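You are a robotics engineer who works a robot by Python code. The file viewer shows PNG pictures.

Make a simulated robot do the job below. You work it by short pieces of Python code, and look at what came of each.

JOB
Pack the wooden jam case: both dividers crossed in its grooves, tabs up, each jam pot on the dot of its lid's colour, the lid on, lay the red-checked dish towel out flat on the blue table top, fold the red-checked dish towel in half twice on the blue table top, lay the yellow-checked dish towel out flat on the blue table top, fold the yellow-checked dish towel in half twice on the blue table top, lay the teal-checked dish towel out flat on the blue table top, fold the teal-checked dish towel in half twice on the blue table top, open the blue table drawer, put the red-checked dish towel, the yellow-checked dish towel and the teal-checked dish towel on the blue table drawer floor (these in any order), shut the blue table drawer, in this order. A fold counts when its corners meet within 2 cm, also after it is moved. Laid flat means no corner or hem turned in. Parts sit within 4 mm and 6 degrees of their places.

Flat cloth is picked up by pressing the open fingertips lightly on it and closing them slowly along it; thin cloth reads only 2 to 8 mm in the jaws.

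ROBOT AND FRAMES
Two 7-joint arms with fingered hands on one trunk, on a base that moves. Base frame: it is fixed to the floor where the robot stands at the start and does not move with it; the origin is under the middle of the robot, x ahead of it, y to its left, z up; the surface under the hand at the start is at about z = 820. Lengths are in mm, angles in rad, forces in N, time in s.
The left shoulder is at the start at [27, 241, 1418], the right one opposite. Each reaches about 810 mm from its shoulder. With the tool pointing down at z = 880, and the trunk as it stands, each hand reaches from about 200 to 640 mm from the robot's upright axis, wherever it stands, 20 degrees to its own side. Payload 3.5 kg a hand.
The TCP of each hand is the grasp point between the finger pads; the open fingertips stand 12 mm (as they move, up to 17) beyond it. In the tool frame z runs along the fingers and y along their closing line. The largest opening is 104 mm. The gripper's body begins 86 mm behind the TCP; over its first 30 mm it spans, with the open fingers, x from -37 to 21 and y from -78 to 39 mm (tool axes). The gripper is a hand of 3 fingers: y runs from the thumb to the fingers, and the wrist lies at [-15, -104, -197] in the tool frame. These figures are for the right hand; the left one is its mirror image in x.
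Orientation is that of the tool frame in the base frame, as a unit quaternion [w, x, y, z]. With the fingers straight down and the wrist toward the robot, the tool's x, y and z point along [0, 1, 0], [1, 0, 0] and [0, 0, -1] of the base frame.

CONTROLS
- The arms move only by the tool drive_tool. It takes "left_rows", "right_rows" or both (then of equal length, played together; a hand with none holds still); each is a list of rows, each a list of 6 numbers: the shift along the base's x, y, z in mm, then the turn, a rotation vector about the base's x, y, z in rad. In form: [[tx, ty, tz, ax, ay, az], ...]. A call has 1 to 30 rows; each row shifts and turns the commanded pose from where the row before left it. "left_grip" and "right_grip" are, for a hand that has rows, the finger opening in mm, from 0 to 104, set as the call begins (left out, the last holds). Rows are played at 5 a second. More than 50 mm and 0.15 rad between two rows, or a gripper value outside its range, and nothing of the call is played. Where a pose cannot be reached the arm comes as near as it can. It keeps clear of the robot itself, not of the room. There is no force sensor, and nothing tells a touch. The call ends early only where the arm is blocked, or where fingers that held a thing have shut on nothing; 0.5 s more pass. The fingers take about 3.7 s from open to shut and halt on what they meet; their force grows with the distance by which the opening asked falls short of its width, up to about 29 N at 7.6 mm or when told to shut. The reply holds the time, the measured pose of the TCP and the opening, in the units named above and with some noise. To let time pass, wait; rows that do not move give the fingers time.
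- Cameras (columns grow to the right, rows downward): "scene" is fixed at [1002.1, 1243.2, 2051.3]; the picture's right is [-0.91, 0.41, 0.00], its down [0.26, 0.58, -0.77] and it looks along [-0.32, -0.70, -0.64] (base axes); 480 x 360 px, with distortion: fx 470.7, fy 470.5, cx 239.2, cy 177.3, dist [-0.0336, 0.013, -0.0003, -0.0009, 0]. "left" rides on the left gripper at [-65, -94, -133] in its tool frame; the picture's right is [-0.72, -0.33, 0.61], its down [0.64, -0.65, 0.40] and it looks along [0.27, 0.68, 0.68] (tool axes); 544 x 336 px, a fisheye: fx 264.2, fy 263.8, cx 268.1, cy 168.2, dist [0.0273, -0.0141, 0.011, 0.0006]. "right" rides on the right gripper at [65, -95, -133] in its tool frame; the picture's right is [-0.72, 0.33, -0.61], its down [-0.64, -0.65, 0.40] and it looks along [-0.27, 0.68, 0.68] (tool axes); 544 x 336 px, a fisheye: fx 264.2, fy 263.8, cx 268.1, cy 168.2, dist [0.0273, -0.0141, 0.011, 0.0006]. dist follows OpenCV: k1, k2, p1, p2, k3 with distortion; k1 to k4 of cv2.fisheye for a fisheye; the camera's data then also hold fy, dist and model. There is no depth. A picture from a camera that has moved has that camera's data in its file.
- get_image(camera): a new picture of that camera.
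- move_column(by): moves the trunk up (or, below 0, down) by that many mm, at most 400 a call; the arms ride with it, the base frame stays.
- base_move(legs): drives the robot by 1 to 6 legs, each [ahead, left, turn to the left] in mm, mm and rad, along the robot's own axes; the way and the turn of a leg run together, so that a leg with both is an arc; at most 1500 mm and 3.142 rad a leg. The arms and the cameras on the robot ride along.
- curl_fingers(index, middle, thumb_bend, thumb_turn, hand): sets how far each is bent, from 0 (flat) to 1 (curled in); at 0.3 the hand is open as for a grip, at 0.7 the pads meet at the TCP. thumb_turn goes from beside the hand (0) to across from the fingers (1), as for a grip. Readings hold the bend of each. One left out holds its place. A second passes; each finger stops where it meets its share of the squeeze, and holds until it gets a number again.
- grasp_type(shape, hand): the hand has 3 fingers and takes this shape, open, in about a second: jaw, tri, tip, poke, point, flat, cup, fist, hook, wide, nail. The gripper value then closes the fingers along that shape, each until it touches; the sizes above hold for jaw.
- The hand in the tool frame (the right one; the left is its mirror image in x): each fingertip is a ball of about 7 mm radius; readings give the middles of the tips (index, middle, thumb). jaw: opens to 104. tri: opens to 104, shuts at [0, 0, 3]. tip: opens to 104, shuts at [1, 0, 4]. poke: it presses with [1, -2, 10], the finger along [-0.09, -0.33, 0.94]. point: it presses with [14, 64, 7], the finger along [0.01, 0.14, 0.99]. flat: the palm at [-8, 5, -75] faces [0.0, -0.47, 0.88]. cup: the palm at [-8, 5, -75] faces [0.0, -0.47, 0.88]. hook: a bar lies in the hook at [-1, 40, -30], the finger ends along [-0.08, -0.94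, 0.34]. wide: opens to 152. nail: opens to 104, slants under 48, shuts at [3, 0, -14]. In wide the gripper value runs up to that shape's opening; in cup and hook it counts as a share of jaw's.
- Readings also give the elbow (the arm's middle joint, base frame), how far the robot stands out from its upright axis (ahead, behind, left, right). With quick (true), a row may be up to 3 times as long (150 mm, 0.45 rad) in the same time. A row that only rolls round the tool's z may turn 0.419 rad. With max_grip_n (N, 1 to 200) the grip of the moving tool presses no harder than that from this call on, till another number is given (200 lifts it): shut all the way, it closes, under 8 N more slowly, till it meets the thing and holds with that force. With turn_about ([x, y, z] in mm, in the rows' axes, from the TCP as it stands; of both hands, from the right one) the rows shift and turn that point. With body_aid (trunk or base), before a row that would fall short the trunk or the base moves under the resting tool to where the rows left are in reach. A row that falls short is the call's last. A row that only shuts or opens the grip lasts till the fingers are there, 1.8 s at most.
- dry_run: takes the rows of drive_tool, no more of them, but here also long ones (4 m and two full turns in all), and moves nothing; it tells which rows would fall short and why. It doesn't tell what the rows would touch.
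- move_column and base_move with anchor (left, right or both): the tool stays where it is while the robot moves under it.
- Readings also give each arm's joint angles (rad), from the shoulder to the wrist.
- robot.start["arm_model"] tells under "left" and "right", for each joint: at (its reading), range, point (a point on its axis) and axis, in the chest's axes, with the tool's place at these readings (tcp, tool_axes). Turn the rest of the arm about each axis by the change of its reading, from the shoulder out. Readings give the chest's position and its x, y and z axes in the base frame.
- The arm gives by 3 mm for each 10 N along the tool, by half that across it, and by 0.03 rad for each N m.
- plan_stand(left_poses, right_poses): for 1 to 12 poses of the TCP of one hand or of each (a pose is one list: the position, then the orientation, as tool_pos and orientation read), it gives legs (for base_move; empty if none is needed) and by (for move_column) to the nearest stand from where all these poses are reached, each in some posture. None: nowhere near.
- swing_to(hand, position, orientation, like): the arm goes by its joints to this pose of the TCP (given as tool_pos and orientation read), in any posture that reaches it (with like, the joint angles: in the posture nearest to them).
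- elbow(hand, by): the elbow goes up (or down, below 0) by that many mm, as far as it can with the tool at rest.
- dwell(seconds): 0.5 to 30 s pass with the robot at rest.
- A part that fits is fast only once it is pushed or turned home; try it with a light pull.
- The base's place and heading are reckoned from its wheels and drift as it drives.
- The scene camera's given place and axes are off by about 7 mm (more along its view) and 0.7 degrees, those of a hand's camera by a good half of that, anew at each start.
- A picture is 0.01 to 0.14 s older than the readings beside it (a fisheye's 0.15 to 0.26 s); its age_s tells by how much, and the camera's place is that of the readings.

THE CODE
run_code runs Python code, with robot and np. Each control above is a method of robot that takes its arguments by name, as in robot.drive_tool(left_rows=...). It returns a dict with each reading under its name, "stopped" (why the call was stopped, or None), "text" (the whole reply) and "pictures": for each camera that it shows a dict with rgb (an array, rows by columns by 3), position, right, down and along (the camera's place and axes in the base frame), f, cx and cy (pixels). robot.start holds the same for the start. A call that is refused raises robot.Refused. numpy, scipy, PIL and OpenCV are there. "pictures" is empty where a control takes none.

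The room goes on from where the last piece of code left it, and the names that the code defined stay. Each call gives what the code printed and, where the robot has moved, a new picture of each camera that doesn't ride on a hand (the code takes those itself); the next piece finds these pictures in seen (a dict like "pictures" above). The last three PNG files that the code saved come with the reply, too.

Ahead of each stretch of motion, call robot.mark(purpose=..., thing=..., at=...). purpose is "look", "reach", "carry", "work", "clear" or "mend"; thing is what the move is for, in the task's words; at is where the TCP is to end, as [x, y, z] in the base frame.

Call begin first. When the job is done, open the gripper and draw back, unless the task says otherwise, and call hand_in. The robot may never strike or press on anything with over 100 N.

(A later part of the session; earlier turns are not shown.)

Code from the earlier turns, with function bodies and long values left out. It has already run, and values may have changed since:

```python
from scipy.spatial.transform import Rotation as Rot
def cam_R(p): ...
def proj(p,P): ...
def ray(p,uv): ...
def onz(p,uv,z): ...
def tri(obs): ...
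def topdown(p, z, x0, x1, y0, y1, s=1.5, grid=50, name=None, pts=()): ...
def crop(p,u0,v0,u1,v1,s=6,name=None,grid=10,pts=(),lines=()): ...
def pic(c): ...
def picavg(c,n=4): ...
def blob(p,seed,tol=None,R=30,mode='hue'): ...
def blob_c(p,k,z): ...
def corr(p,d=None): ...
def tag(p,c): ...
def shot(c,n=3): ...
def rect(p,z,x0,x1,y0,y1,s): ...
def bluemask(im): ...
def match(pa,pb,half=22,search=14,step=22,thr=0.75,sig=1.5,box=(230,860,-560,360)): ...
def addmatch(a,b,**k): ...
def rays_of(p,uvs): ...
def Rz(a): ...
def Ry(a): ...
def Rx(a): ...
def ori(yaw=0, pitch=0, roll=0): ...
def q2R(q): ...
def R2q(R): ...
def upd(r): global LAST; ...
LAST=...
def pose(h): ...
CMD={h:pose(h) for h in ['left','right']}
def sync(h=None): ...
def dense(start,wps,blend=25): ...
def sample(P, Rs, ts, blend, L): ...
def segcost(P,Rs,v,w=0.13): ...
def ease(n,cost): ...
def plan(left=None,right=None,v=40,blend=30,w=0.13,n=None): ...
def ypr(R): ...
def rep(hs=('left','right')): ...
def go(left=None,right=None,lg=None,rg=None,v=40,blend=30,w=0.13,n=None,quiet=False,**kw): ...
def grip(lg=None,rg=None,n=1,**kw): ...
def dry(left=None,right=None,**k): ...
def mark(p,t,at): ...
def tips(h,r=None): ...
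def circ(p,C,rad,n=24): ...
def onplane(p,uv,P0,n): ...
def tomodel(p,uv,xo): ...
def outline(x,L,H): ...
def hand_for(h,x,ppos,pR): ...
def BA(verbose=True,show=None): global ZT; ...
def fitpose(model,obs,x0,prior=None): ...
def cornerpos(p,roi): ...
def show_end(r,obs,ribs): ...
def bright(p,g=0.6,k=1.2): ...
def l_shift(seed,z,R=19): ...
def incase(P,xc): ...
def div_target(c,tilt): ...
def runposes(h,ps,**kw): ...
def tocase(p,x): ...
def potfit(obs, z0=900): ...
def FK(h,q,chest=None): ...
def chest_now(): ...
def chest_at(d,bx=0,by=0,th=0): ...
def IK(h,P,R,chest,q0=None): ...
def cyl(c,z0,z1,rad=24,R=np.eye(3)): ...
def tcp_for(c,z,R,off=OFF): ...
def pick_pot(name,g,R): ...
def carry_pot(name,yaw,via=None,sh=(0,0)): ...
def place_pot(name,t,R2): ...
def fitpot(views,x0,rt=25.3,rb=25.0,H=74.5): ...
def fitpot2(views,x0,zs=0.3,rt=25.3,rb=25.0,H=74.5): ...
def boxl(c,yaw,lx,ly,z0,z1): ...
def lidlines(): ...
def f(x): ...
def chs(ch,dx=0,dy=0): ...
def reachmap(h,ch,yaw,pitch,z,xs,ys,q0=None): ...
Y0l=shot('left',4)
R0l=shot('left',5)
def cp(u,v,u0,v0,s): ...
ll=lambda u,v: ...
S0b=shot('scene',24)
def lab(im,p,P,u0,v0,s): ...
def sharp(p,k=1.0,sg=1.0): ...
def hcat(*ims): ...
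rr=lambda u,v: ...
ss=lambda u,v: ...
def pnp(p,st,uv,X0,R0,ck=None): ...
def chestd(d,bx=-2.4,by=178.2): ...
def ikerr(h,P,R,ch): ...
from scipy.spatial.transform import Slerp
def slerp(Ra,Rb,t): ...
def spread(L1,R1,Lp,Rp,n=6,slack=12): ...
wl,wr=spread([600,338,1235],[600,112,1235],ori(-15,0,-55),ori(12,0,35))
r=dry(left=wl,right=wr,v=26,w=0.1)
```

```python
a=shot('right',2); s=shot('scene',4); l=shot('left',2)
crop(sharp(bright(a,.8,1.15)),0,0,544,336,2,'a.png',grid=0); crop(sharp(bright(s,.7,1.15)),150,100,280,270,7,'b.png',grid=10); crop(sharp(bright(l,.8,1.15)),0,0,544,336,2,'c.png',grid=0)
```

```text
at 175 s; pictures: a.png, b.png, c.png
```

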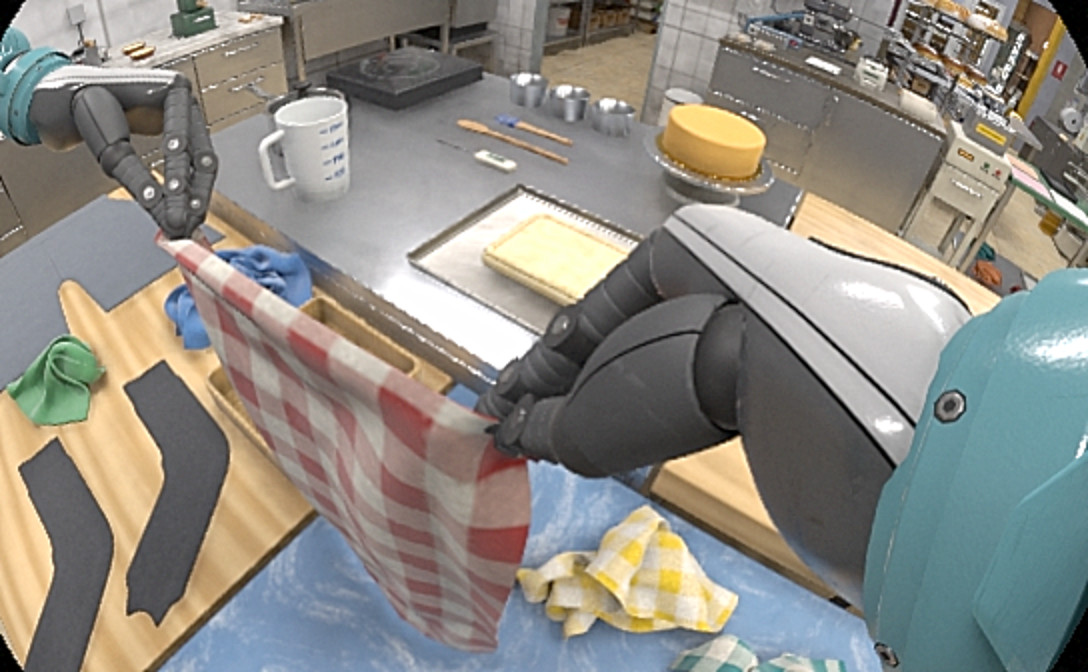

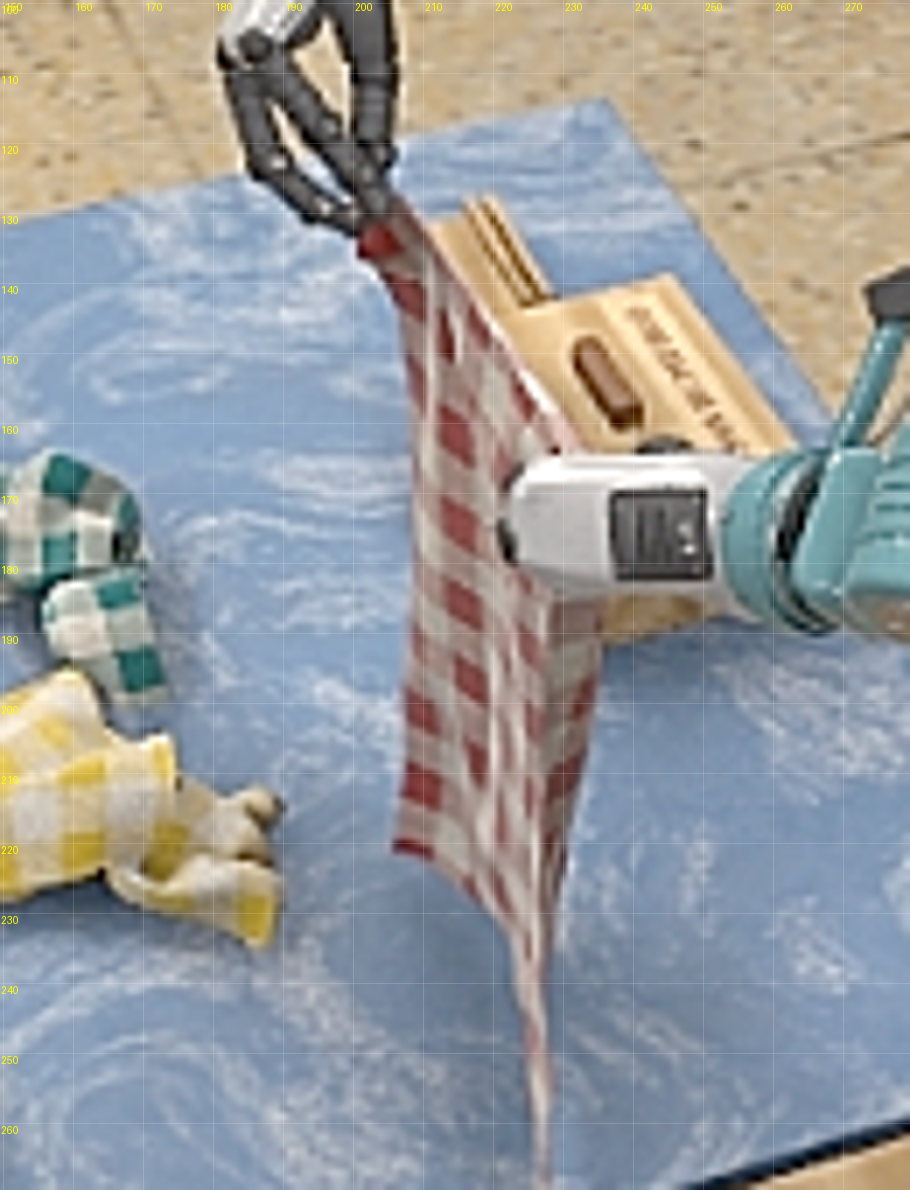

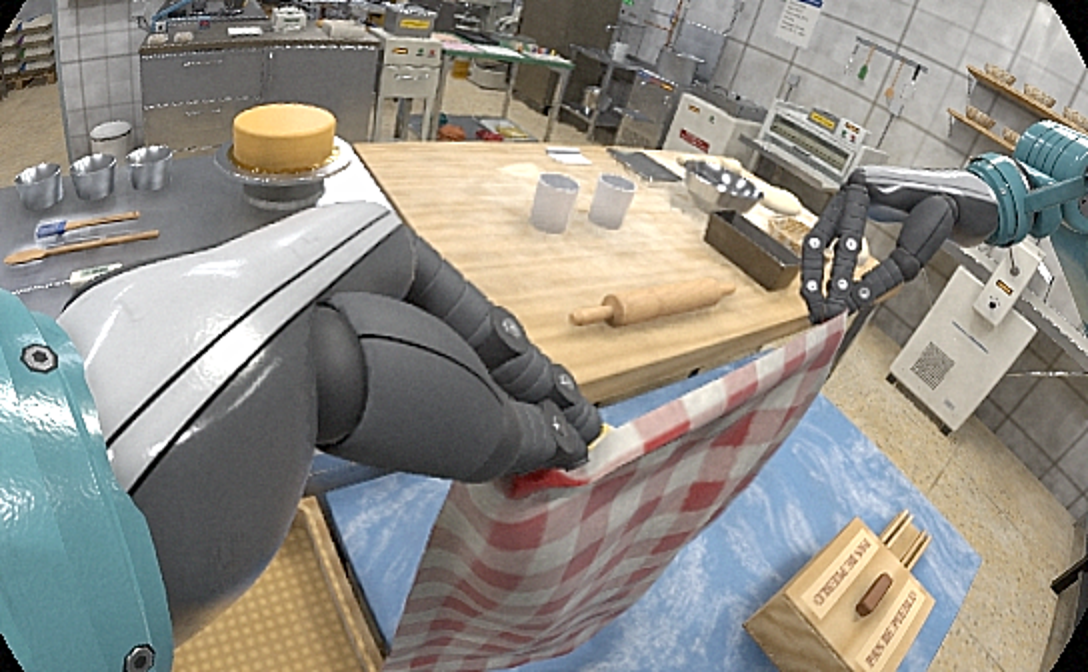

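```python
a=shot('right',2); s=shot('scene',4); l=shot('left',2)
i1=crop(sharp(bright(a,.8,1.15)),200,180,290,336,6,grid=10); i2=crop(sharp(bright(s,.7,1.15)),195,200,245,285,11,grid=10); hcat(i1,i2).save('a.png')
i1=crop(sharp(bright(a,.8,1.15)),60,95,130,165,8,grid=10); i2=crop(sharp(bright(l,.8,1.15)),380,130,450,200,8,grid=10); hcat(i1,i2).save('b.png')
crop(sharp(bright(l,.8,1.15)),210,170,380,290,6,'c.png',grid=10)
```

```text
at 175 s; pictures: a.png, b.png, c.png
```

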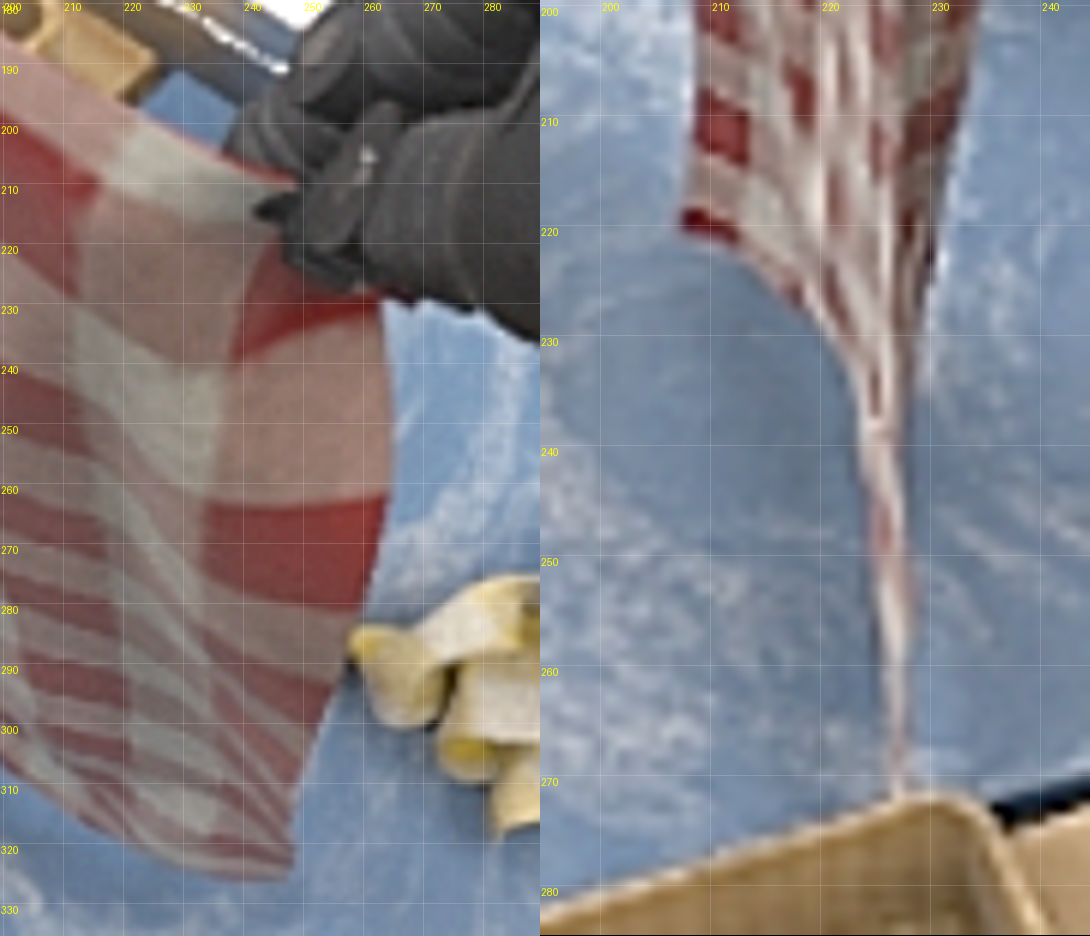

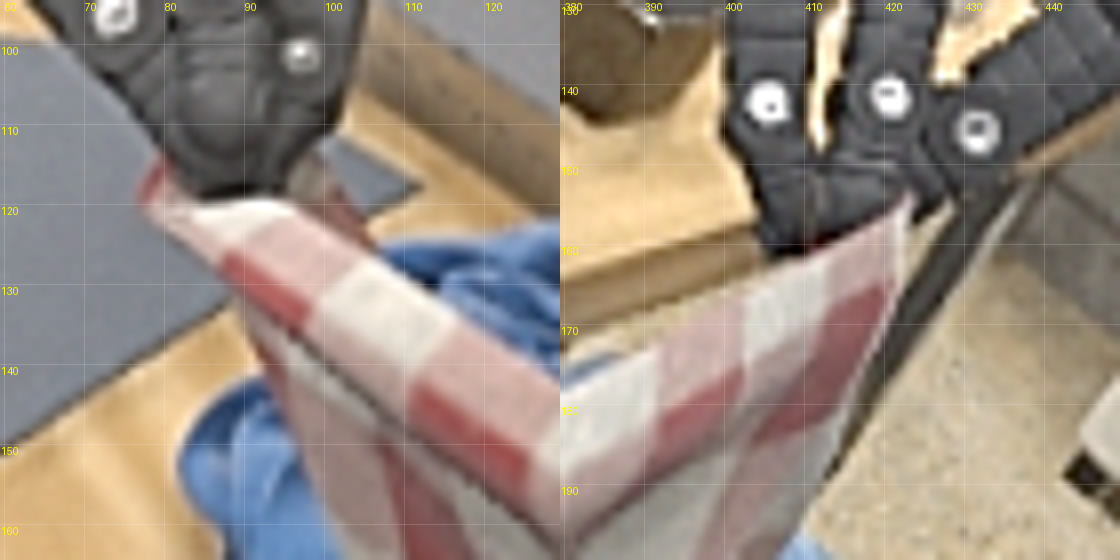

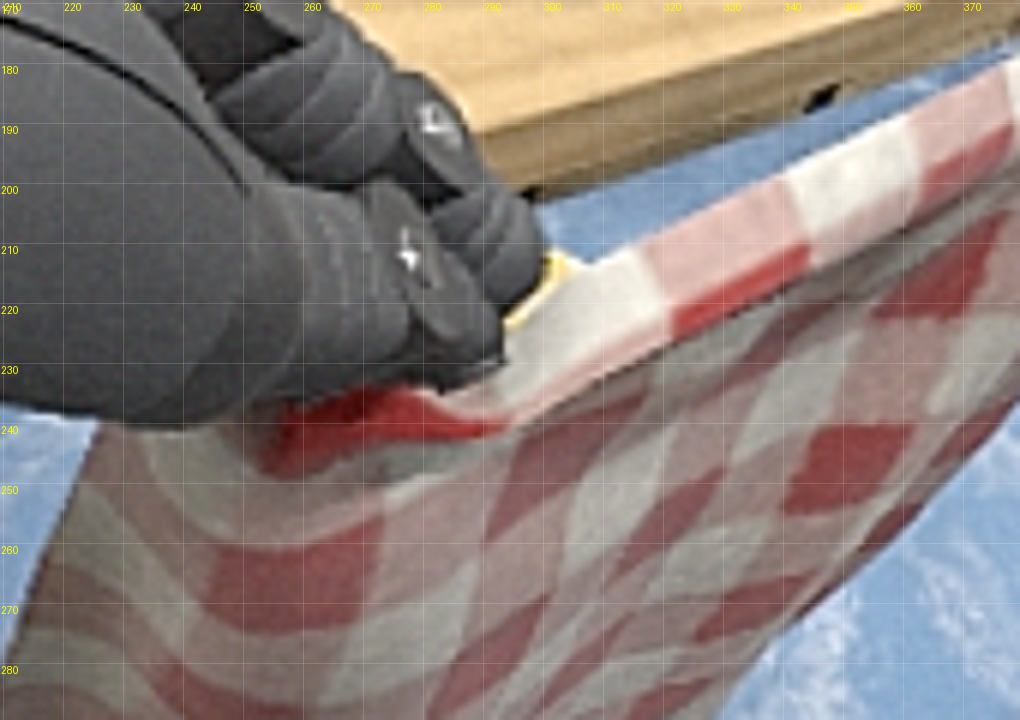

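```python
X,e=tri([(a,(248,326.3)),(s,(207,220.7))]); print(X,e)
print([onz(s,(226.5,270),z).round() for z in (880,900,920)])
```

```text
[604.6 103.6 823.1] [[0.7, -0.4], [0.5, 0.0]]
[array([649., 384., 880.]), array([655., 399., 900.]), array([661., 414., 920.])]
at 175 s; pictures: none, as the robot has not moved
```

```python
topdown(R0l,819,380,880,-20,420,2.2,grid=20,name='a.png')
topdown(Y0l,819,380,880,-120,320,2.2,grid=20,name='b.png')
topdown(S0b,818,200,880,-20,460,1.6,grid=20,name='c.png')
```

```text
at 175 s; pictures: a.png, b.png, c.png
```

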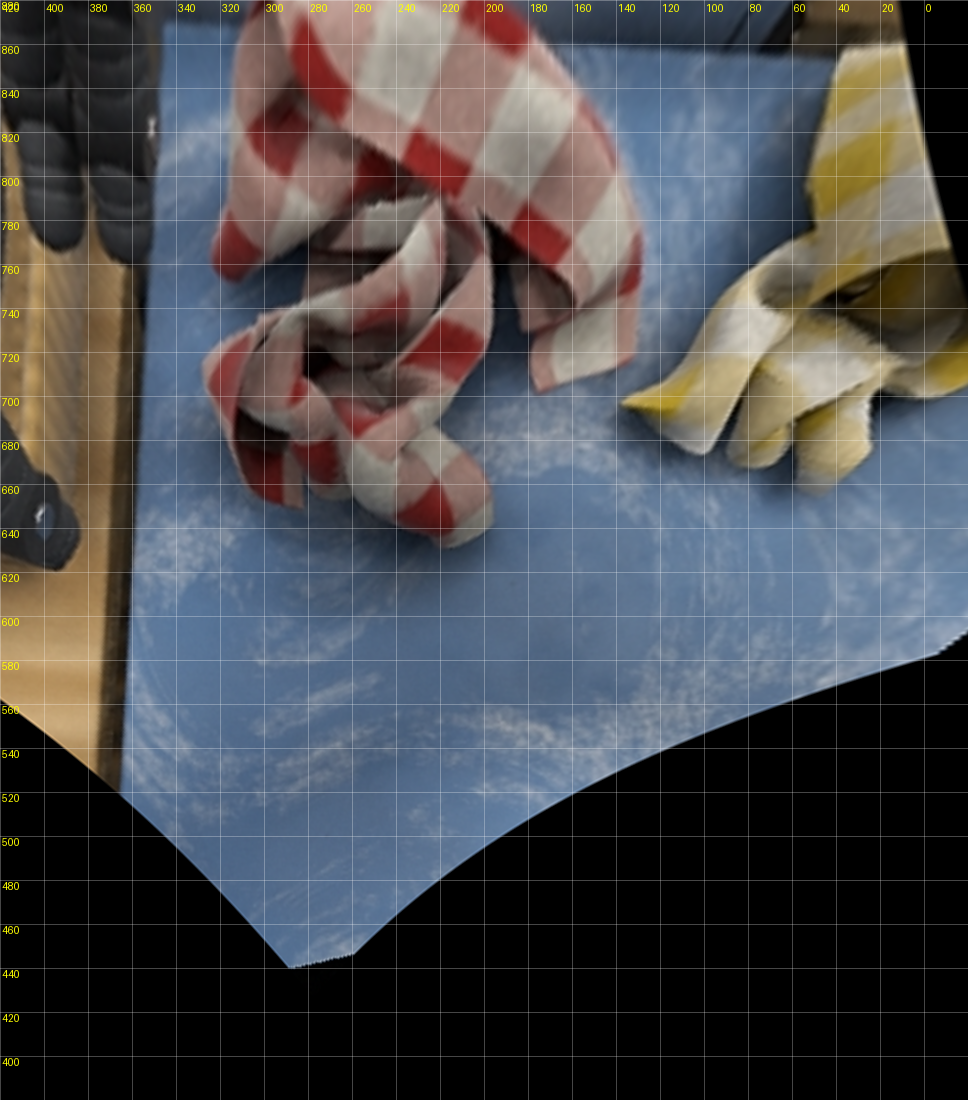

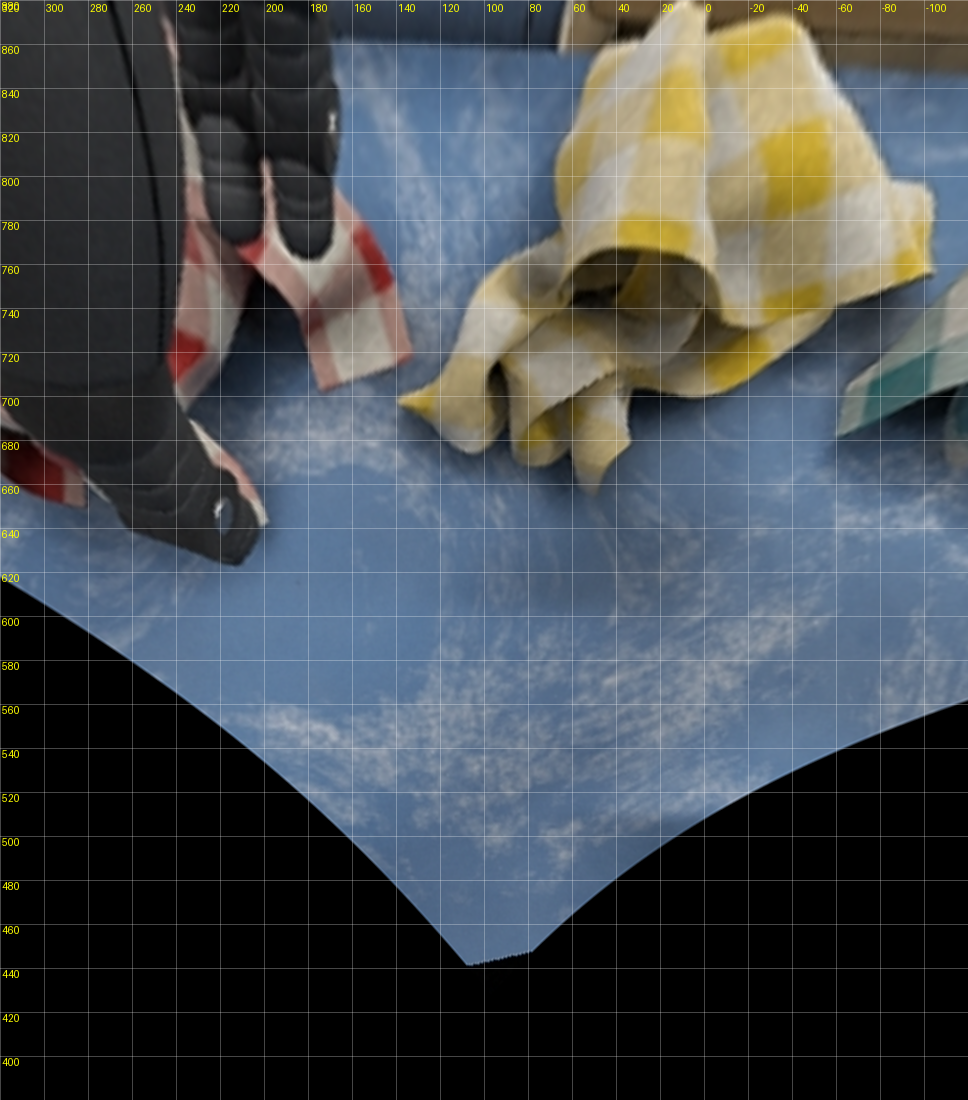

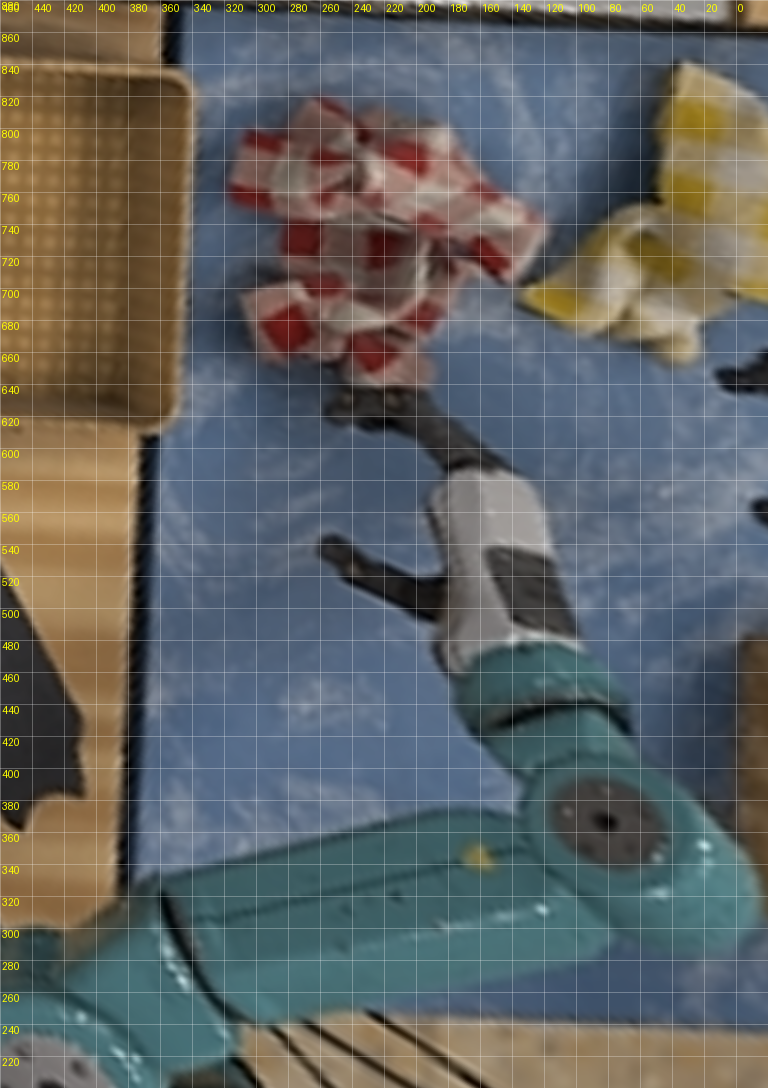

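```python
RL0,RR0=CMD['left'][1],CMD['right'][1]; RL1,RR1=ori(-28,10,-35),ori(28,10,15)
def stroke(P0l,P0r,P1l,P1r,n=6,bow=12):
    wl=[];wr=[]
    for t in np.linspace(0,1,n+1):
        b=np.array([-1,0,1.])*bow*np.sin(np.pi*t)*0.707
        wl.append((np.array(P0l)*(1-t)+np.array(P1l)*t+b,slerp(RL0,RL1,t))); wr.append((np.array(P0r)*(1-t)+np.array(P1r)*t+b,slerp(RR0,RR1,t)))
    return wl,wr
wl,wr=stroke([704,336,1252],[696,110,1252],[281,349,843],[273,123,843],bow=10)
r=dry(left=wl,right=wr,v=27,blend=20)
```

```text
28 left hand would fall short: row 4, 5 (row 4: the arm is stretched; short by 14.0 mm and 0.0 rad; another posture of the arm reaches the last pose; with body_aid the robot looks for a place from which the rows are in reach)
right hand would fall short: row 23, 24, 25, 26, 27 (row 23: joint 4 at its end (1 is at the shoulder); short by 18.0 mm and 0.017 rad; the last pose is in reach with the trunk moved by 50.0 mm; with body_aid the robot looks for a place from which the rows are in reach)
left fingertips at the last pose, as now bent (base frame): [[278.0, 342.0, 844.0], [286.0, 354.0, 834.0], [280.0, 350.0, 840.0]]
right fingertips at the last pose, as now bent (base frame): [[271.0, 131.0, 841.0], [286.0, 120.0, 836.0], [275.0, 121.0, 841.0]]
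at 175 s; pictures: scene
```

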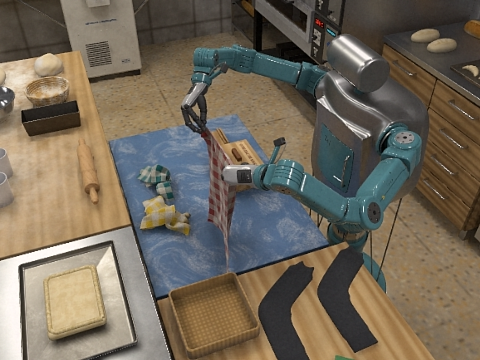

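```python
RL0,RR0=ori(-5,12,-48),ori(8,10,33)
for RL1,RR1 in ((ori(-28,10,-35),ori(40,0,25)),(ori(-30,5,-35),ori(50,0,25)),(ori(-35,0,-35),ori(55,0,15))):
    wl,wr=stroke([704,336,1252],[696,110,1252],[281,349,843],[273,123,843],bow=10)
    r=dry(left=wl,right=wr,v=27,blend=20)
```

```text
28 every row is in reach
left fingertips at the last pose, as now bent (base frame): [[278.0, 342.0, 844.0], [286.0, 354.0, 834.0], [280.0, 350.0, 840.0]]
right fingertips at the last pose, as now bent (base frame): [[269.0, 130.0, 843.0], [284.0, 123.0, 834.0], [275.0, 122.0, 840.0]]
28 every row is in reach
left fingertips at the last pose, as now bent (base frame): [[278.0, 342.0, 844.0], [285.0, 355.0, 834.0], [279.0, 350.0, 840.0]]
right fingertips at the last pose, as now bent (base frame): [[268.0, 129.0, 843.0], [284.0, 125.0, 834.0], [275.0, 122.0, 840.0]]
28 every row is in reach
left fingertips at the last pose, as now bent (base frame): [[277.0, 342.0, 844.0], [285.0, 355.0, 834.0], [279.0, 350.0, 840.0]]
right fingertips at the last pose, as now bent (base frame): [[268.0, 128.0, 841.0], [285.0, 125.0, 835.0], [276.0, 122.0, 841.0]]
at 175 s; pictures: scene
```

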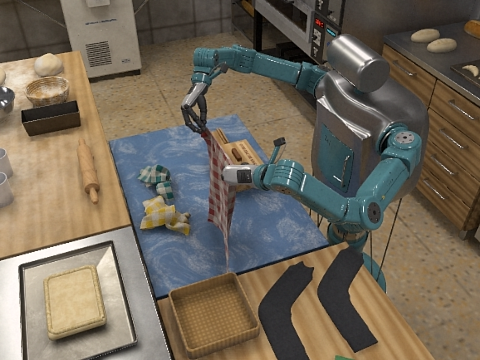

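```python
RL1,RR1=ori(-28,10,-35),ori(40,0,25)
wl,wr=stroke([704,336,1252],[696,110,1252],[283,349,843],[275,123,843],bow=10)
mark('work','red-checked dish towel',[283,349,843])
go(left=wl,right=wr,v=27,blend=20)
a=shot('right',2); s=shot('scene',4); l=shot('left',2)
crop(a,0,0,544,336,2,'a.png',grid=0); topdown(s,820,200,760,-20,460,1.8,grid=50,name='b.png'); crop(l,0,0,544,336,2,'c.png',grid=0)
```

```text
t 181.2 rows 28 stopped None
left [282.1 348.  844.3] [-28.1  10.1 -35.2] w 0.0 err [-0.9 -1.   1.3] [-0.2 -0.  -0.2] q [-0.1, 1.34, -0.61, 2.31, 1.31, -0.19, 0.14] elb [68.0, 710.0, 1106.0]
right [274.8 125.2 844.2] [39.5  0.2 25.3] w 0.0 err [-0.2  2.2  1.2] [ 0.3 -0.  -0.5] q [1.13, 0.95, -1.78, 2.41, 0.44, -0.71, 1.24] elb [234.0, -288.0, 1082.0]
at 183 s; pictures: scene, a.png, b.png, c.png
```

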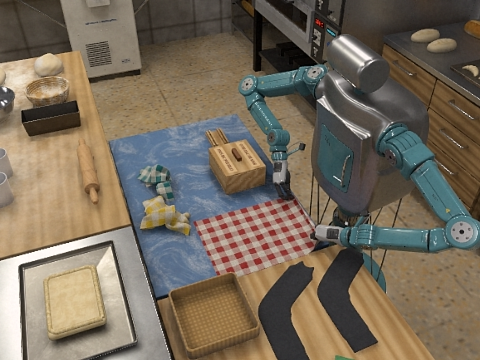

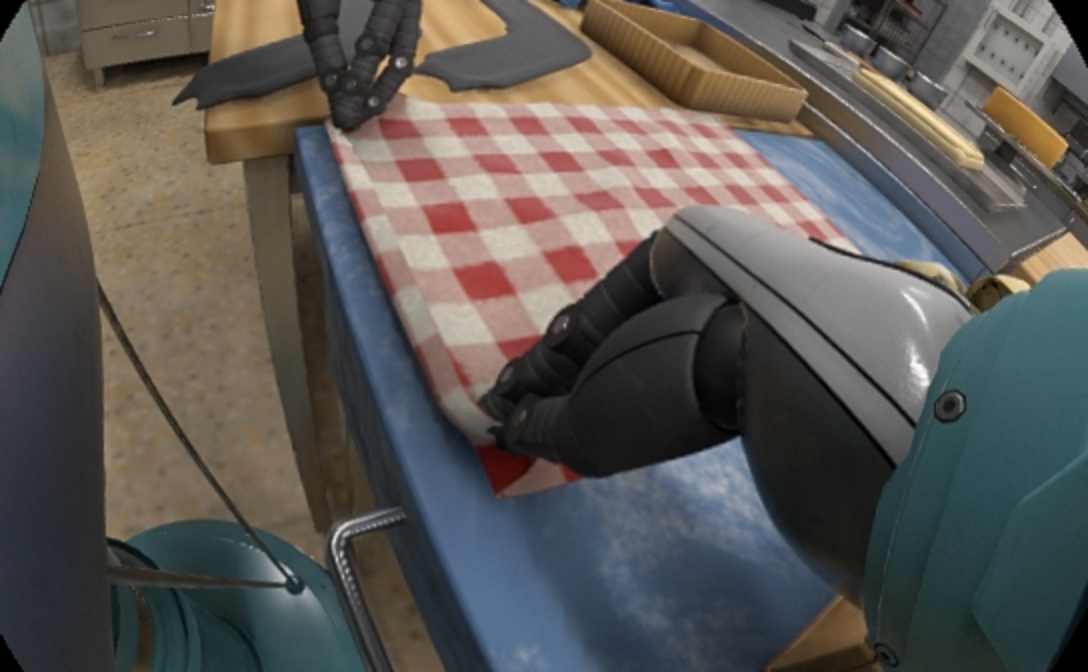

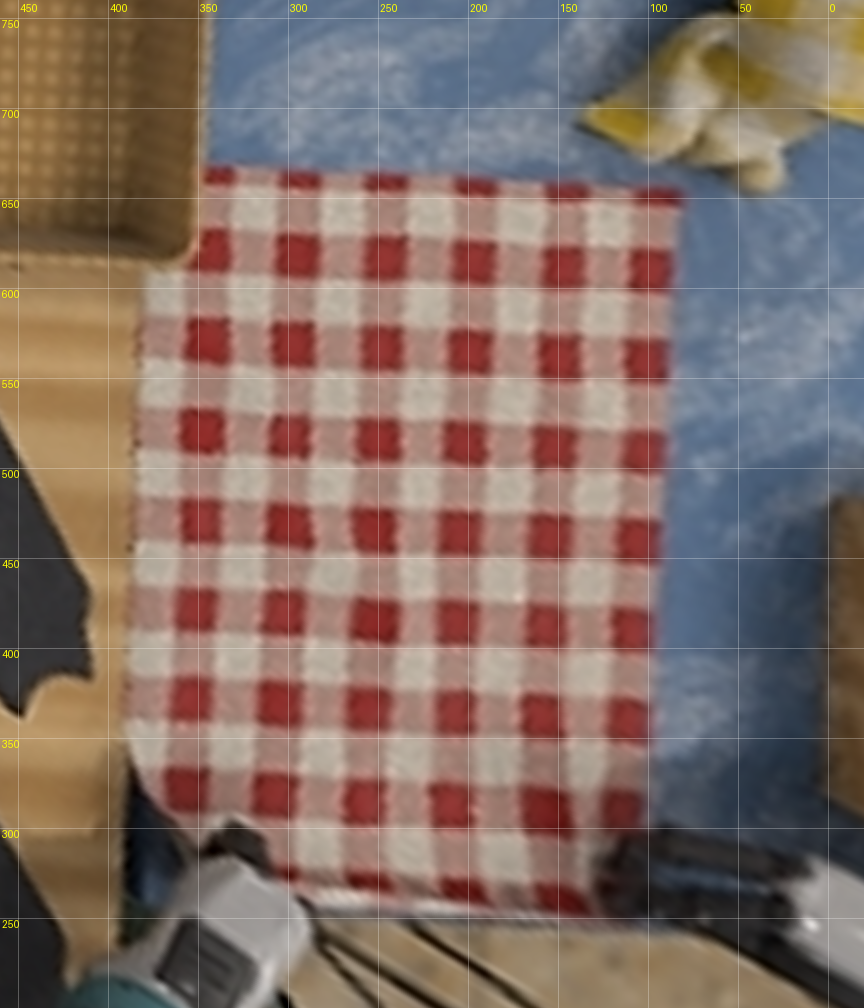

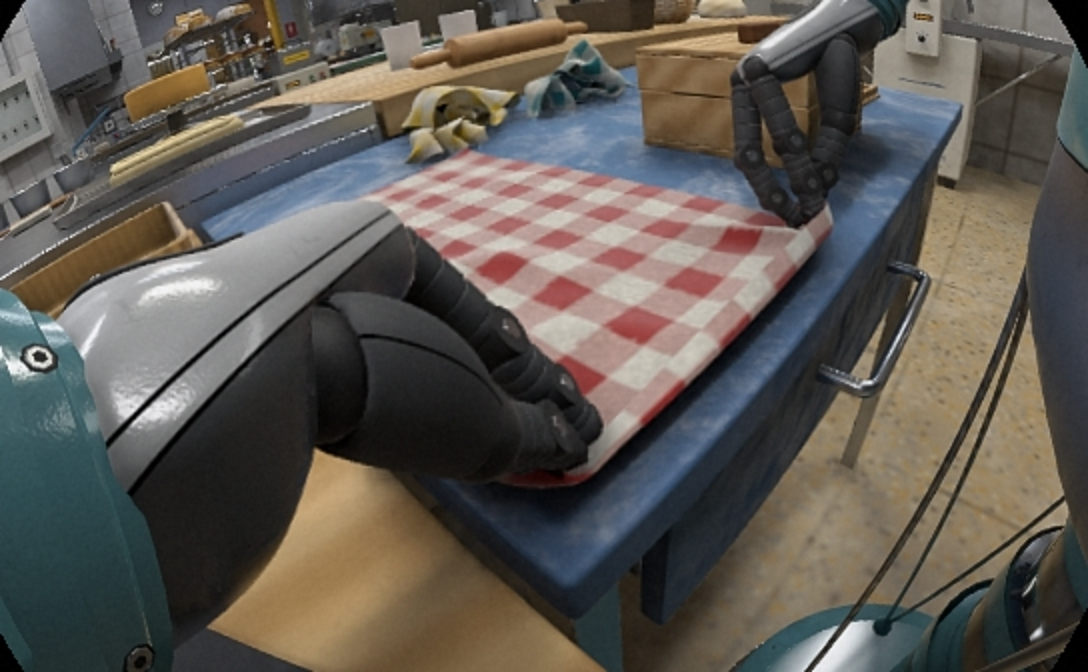

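```python
mark('clear','red-checked dish towel',[300,349,930])
grip(lg=46,rg=46)
a=shot('right',2); s=shot('scene',4); l=shot('left',2)
crop(a,120,20,360,290,4,'a.png',grid=0); topdown(s,820,200,760,-20,460,1.8,grid=50,name='b.png'); crop(l,200,60,440,290,4,'c.png',grid=0)
```

```text
t 184.1 stopped None [('left', 45.1, [282.7, 349.8, 844.0]), ('right', 46.2, [275.4, 123.5, 843.6])]
at 184 s; pictures: scene, a.png, b.png, c.png
```

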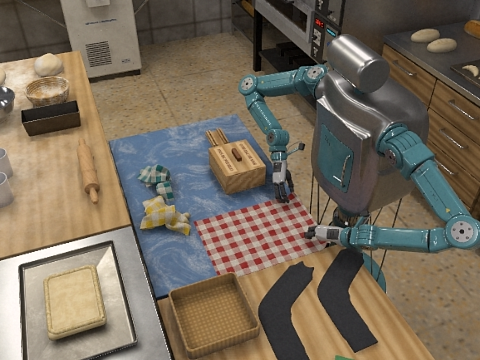

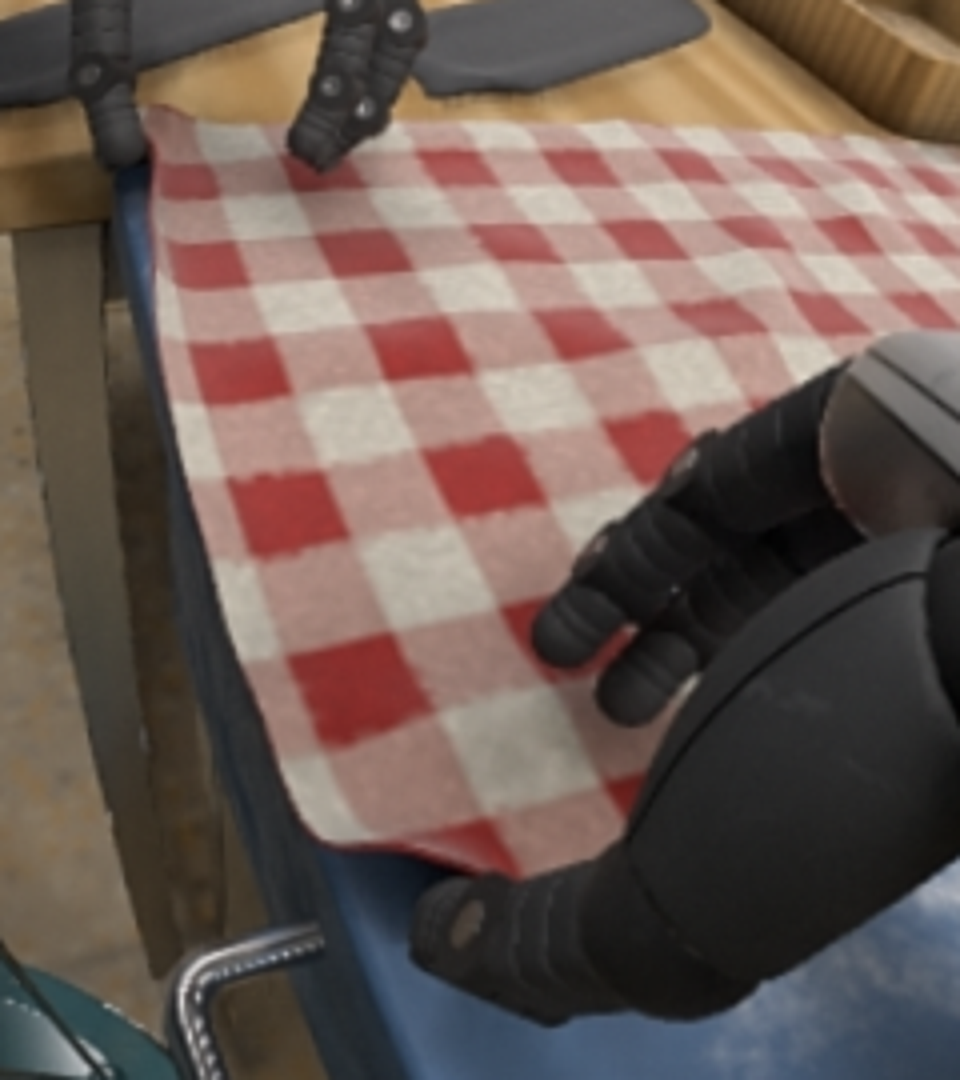

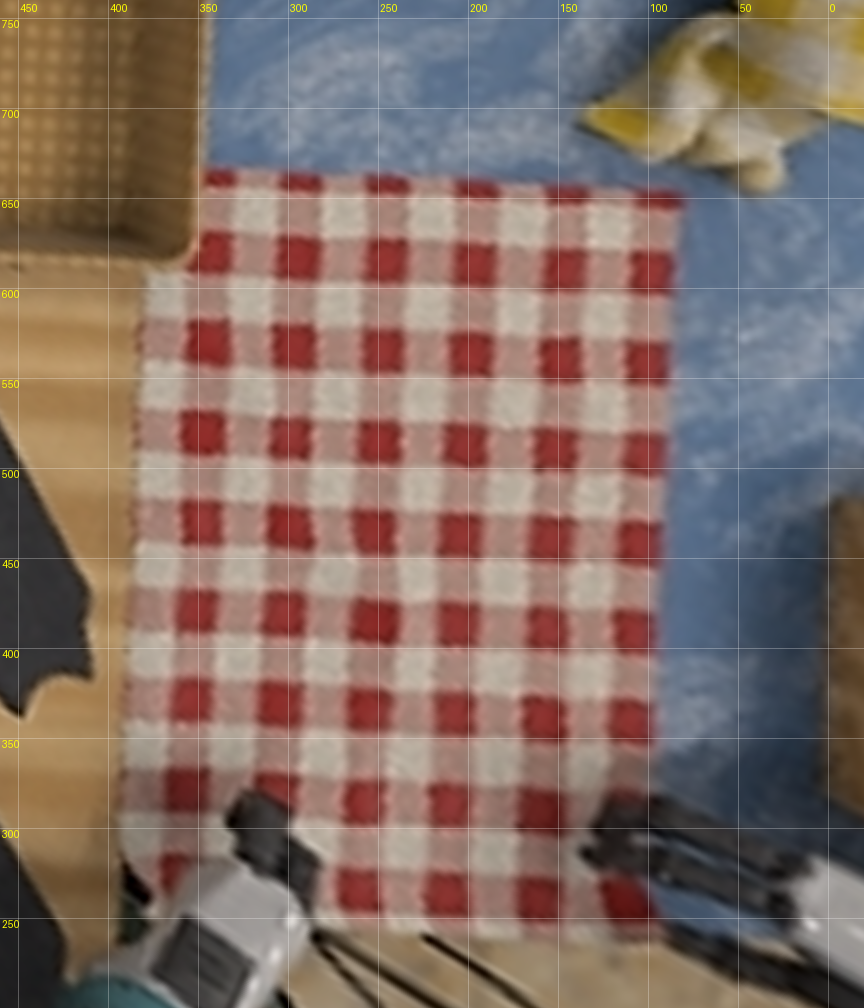

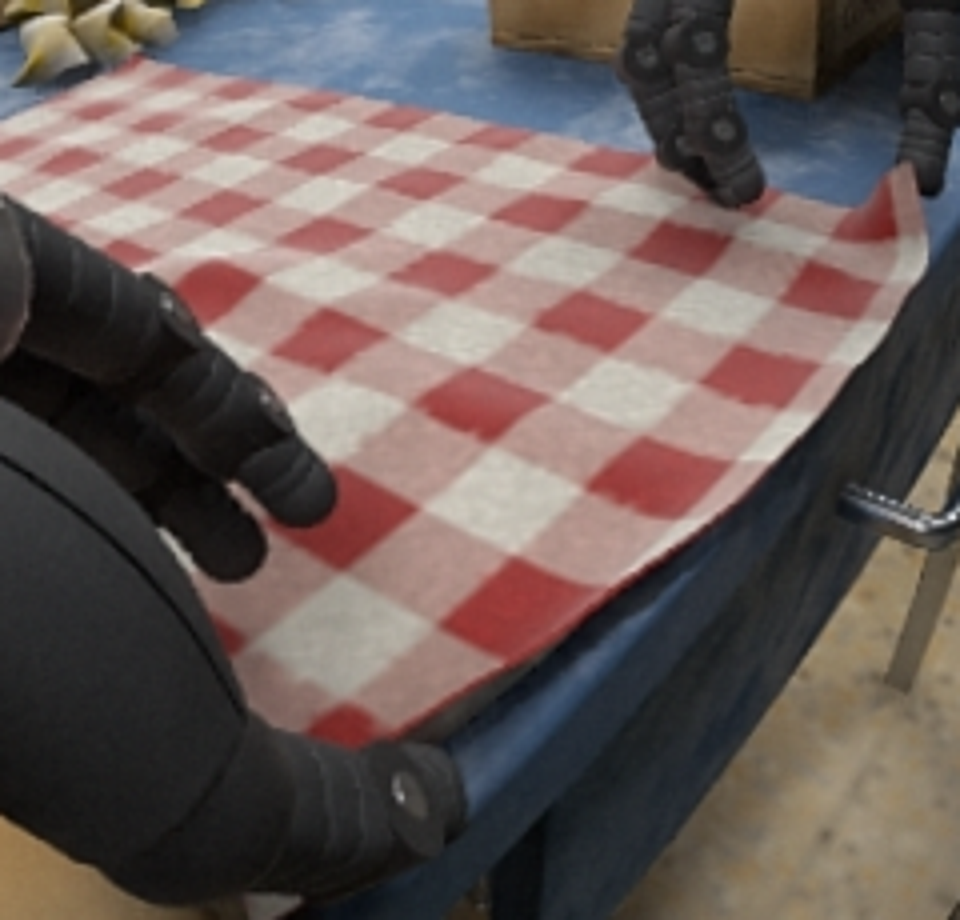

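```python
pl,Rl_=CMD['left']; pr,Rr_=CMD['right']
wl=[(pl+[-8,4,45],Rl_),(np.array([560,330,930.]),ori(-10))]
wr=[(pr+[-7,-4,45],Rr_),(np.array([447,116,875.]),ori(-2))]
r=dry(left=wl,right=wr,v=36,blend=20)
if 'every row' in r['text']:
    mark('reach','red-checked dish towel',[447,116,833])
    go(left=wl,right=wr,v=36,blend=20,rg=80,lg=56)
    a=shot('right',2); s=shot('scene',4); l=shot('left',2)
    crop(a,0,0,544,336,2,'a.png',grid=0); topdown(s,820,200,760,-20,460,1.8,grid=50,name='b.png'); crop(l,0,0,544,336,2,'c.png',grid=0)
```

```text
11 every row is in reach
left fingertips at the last pose, as now bent (base frame): [[588.0, 319.0, 927.0], [591.0, 336.0, 927.0], [529.0, 335.0, 928.0]]
right fingertips at the last pose, as now bent (base frame): [[478.0, 121.0, 871.0], [477.0, 104.0, 871.0], [417.0, 117.0, 872.0]]
t 186.8 rows 11 stopped None
left [559.7 330.  930.9] [-10.6  -0.1   0.2] w 54.8 err [-0.3  0.   0.9] [ 0.2  0.1 -0.6] q [0.96, 0.51, -0.78, 1.81, 0.57, -1.5, 0.64] elb [281.0, 551.0, 1025.0]
right [447.3 116.  875.7] [-1.9  0.2 -0.3] w 80.4 err [0.3 0.  0.7] [-0.3 -0.2  0.1] q [1.33, 0.48, -1.62, 2.09, 0.53, -1.61, 1.65] elb [330.0, -174.0, 1091.0]
at 187 s; pictures: scene, a.png, b.png, c.png
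```

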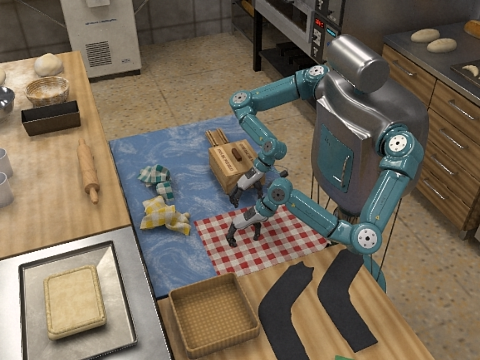

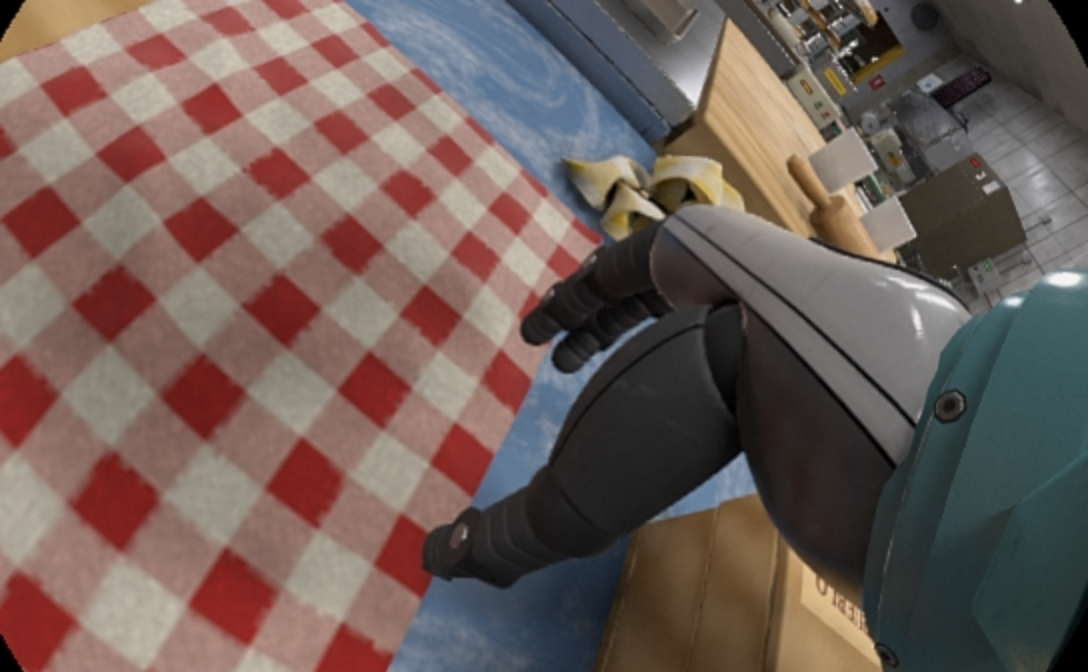

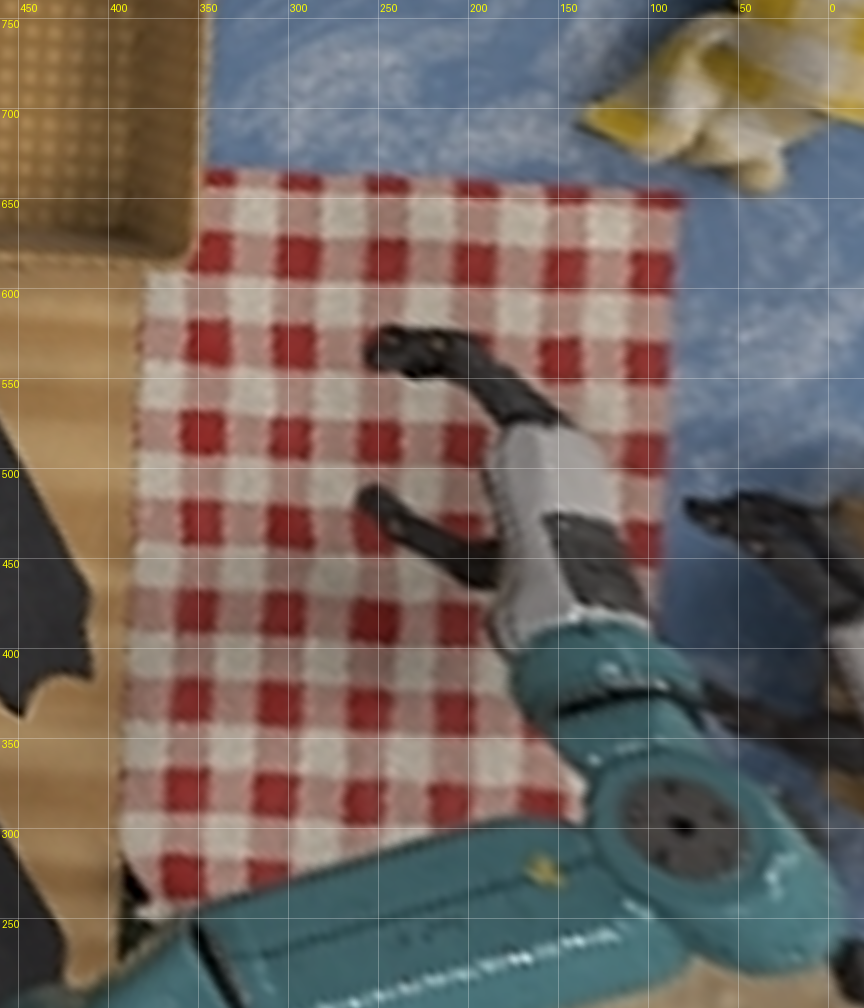

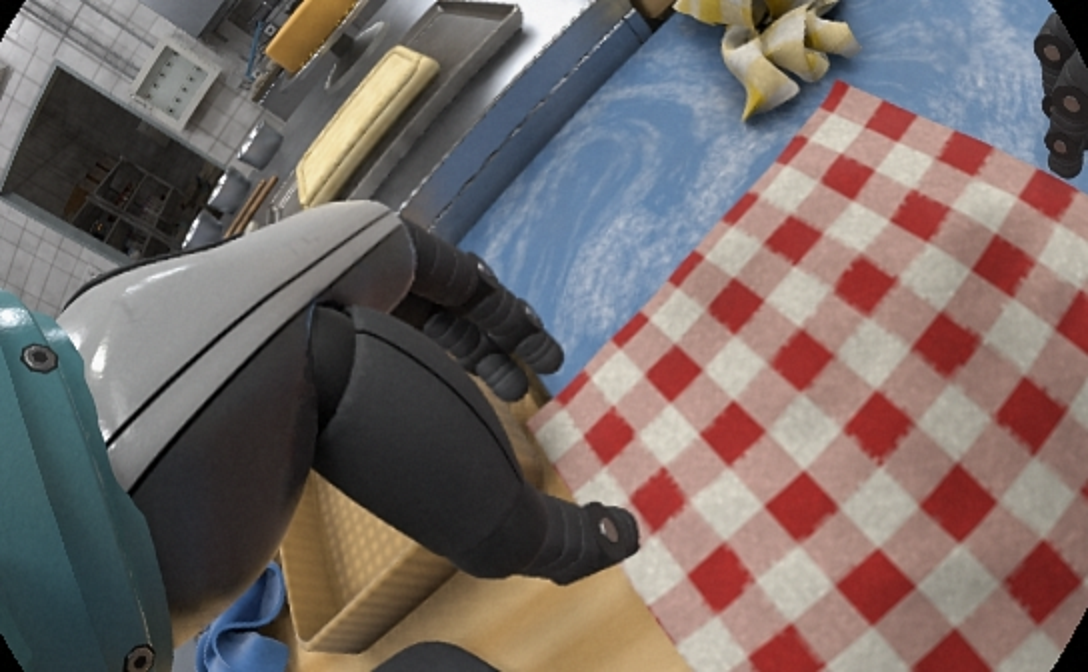

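```python
print(onz(l,(419.5,40.5),819),onz(l,(263.5,211.5),819),onz(l,(263.5,211.5),830))
Rd=ori(-2); P=np.array([447,116,831.5])
mark('work','red-checked dish towel',P+[4,-26,0])
runposes('right',[(P+[0,0,z],Rd) for z in (34,20,9,3,0)])
print(tips('right'))
```

```text
[654.68844715  80.35810748 819.        ] [669.53004088 378.99502502 819.        ] [660.0166484  374.88340352 830.        ]
t 188.1 None
right [448.  116.3 832.4] [-1.9  0.3 -0.2] w 80.6 err [1.  0.3 0.9] [-0.2 -0.3  0.1] q [1.26, 0.47, -1.68, 2.01, 0.43, -1.52, 1.67] elb [322.0, -170.0, 1072.0]
[[495.31686807 121.18564154 828.3509874 ]
 [494.6240561  103.800296   828.79794599]
 [400.63809615 117.6995376  829.13023572]]
at 188 s; pictures: scene
```

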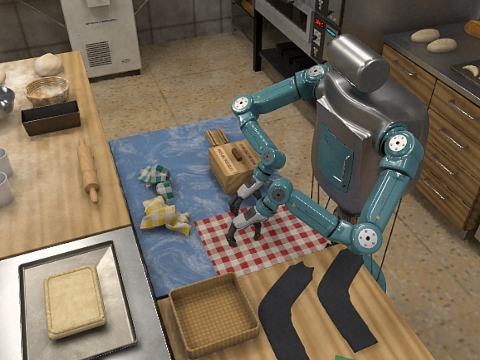

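```python
P=np.array([447,116,827.8])
runposes('right',[(P+[0,0,1],Rd),(P,Rd)]+[(P+np.array([4,-27,0])*t,Rd) for t in (.1,.3,.55,.78,.93,1)])
print(tips('right'))
a=shot('right',2); s=shot('scene',4); l=shot('left',2)
crop(a,0,0,544,336,2,'a.png',grid=0); topdown(s,820,200,760,-20,460,1.8,grid=50,name='b.png'); crop(l,0,0,544,336,2,'c.png',grid=0)
```

```text
t 190.2 None
right [452.4  91.7 832. ] [-1.8  0.4 -0.1] w 83.0 err [1.4 2.7 4.2] [-0.1 -0.4  0.2] q [1.26, 0.55, -1.68, 2.04, 0.42, -1.48, 1.64] elb [313.0, -194.0, 1076.0]
[[499.7085768   96.72527369 828.02568431]
 [500.66912035  79.48772142 828.55873966]
 [405.55517799  93.25265447 827.66734317]]
at 190 s; pictures: scene, a.png, b.png, c.png
```

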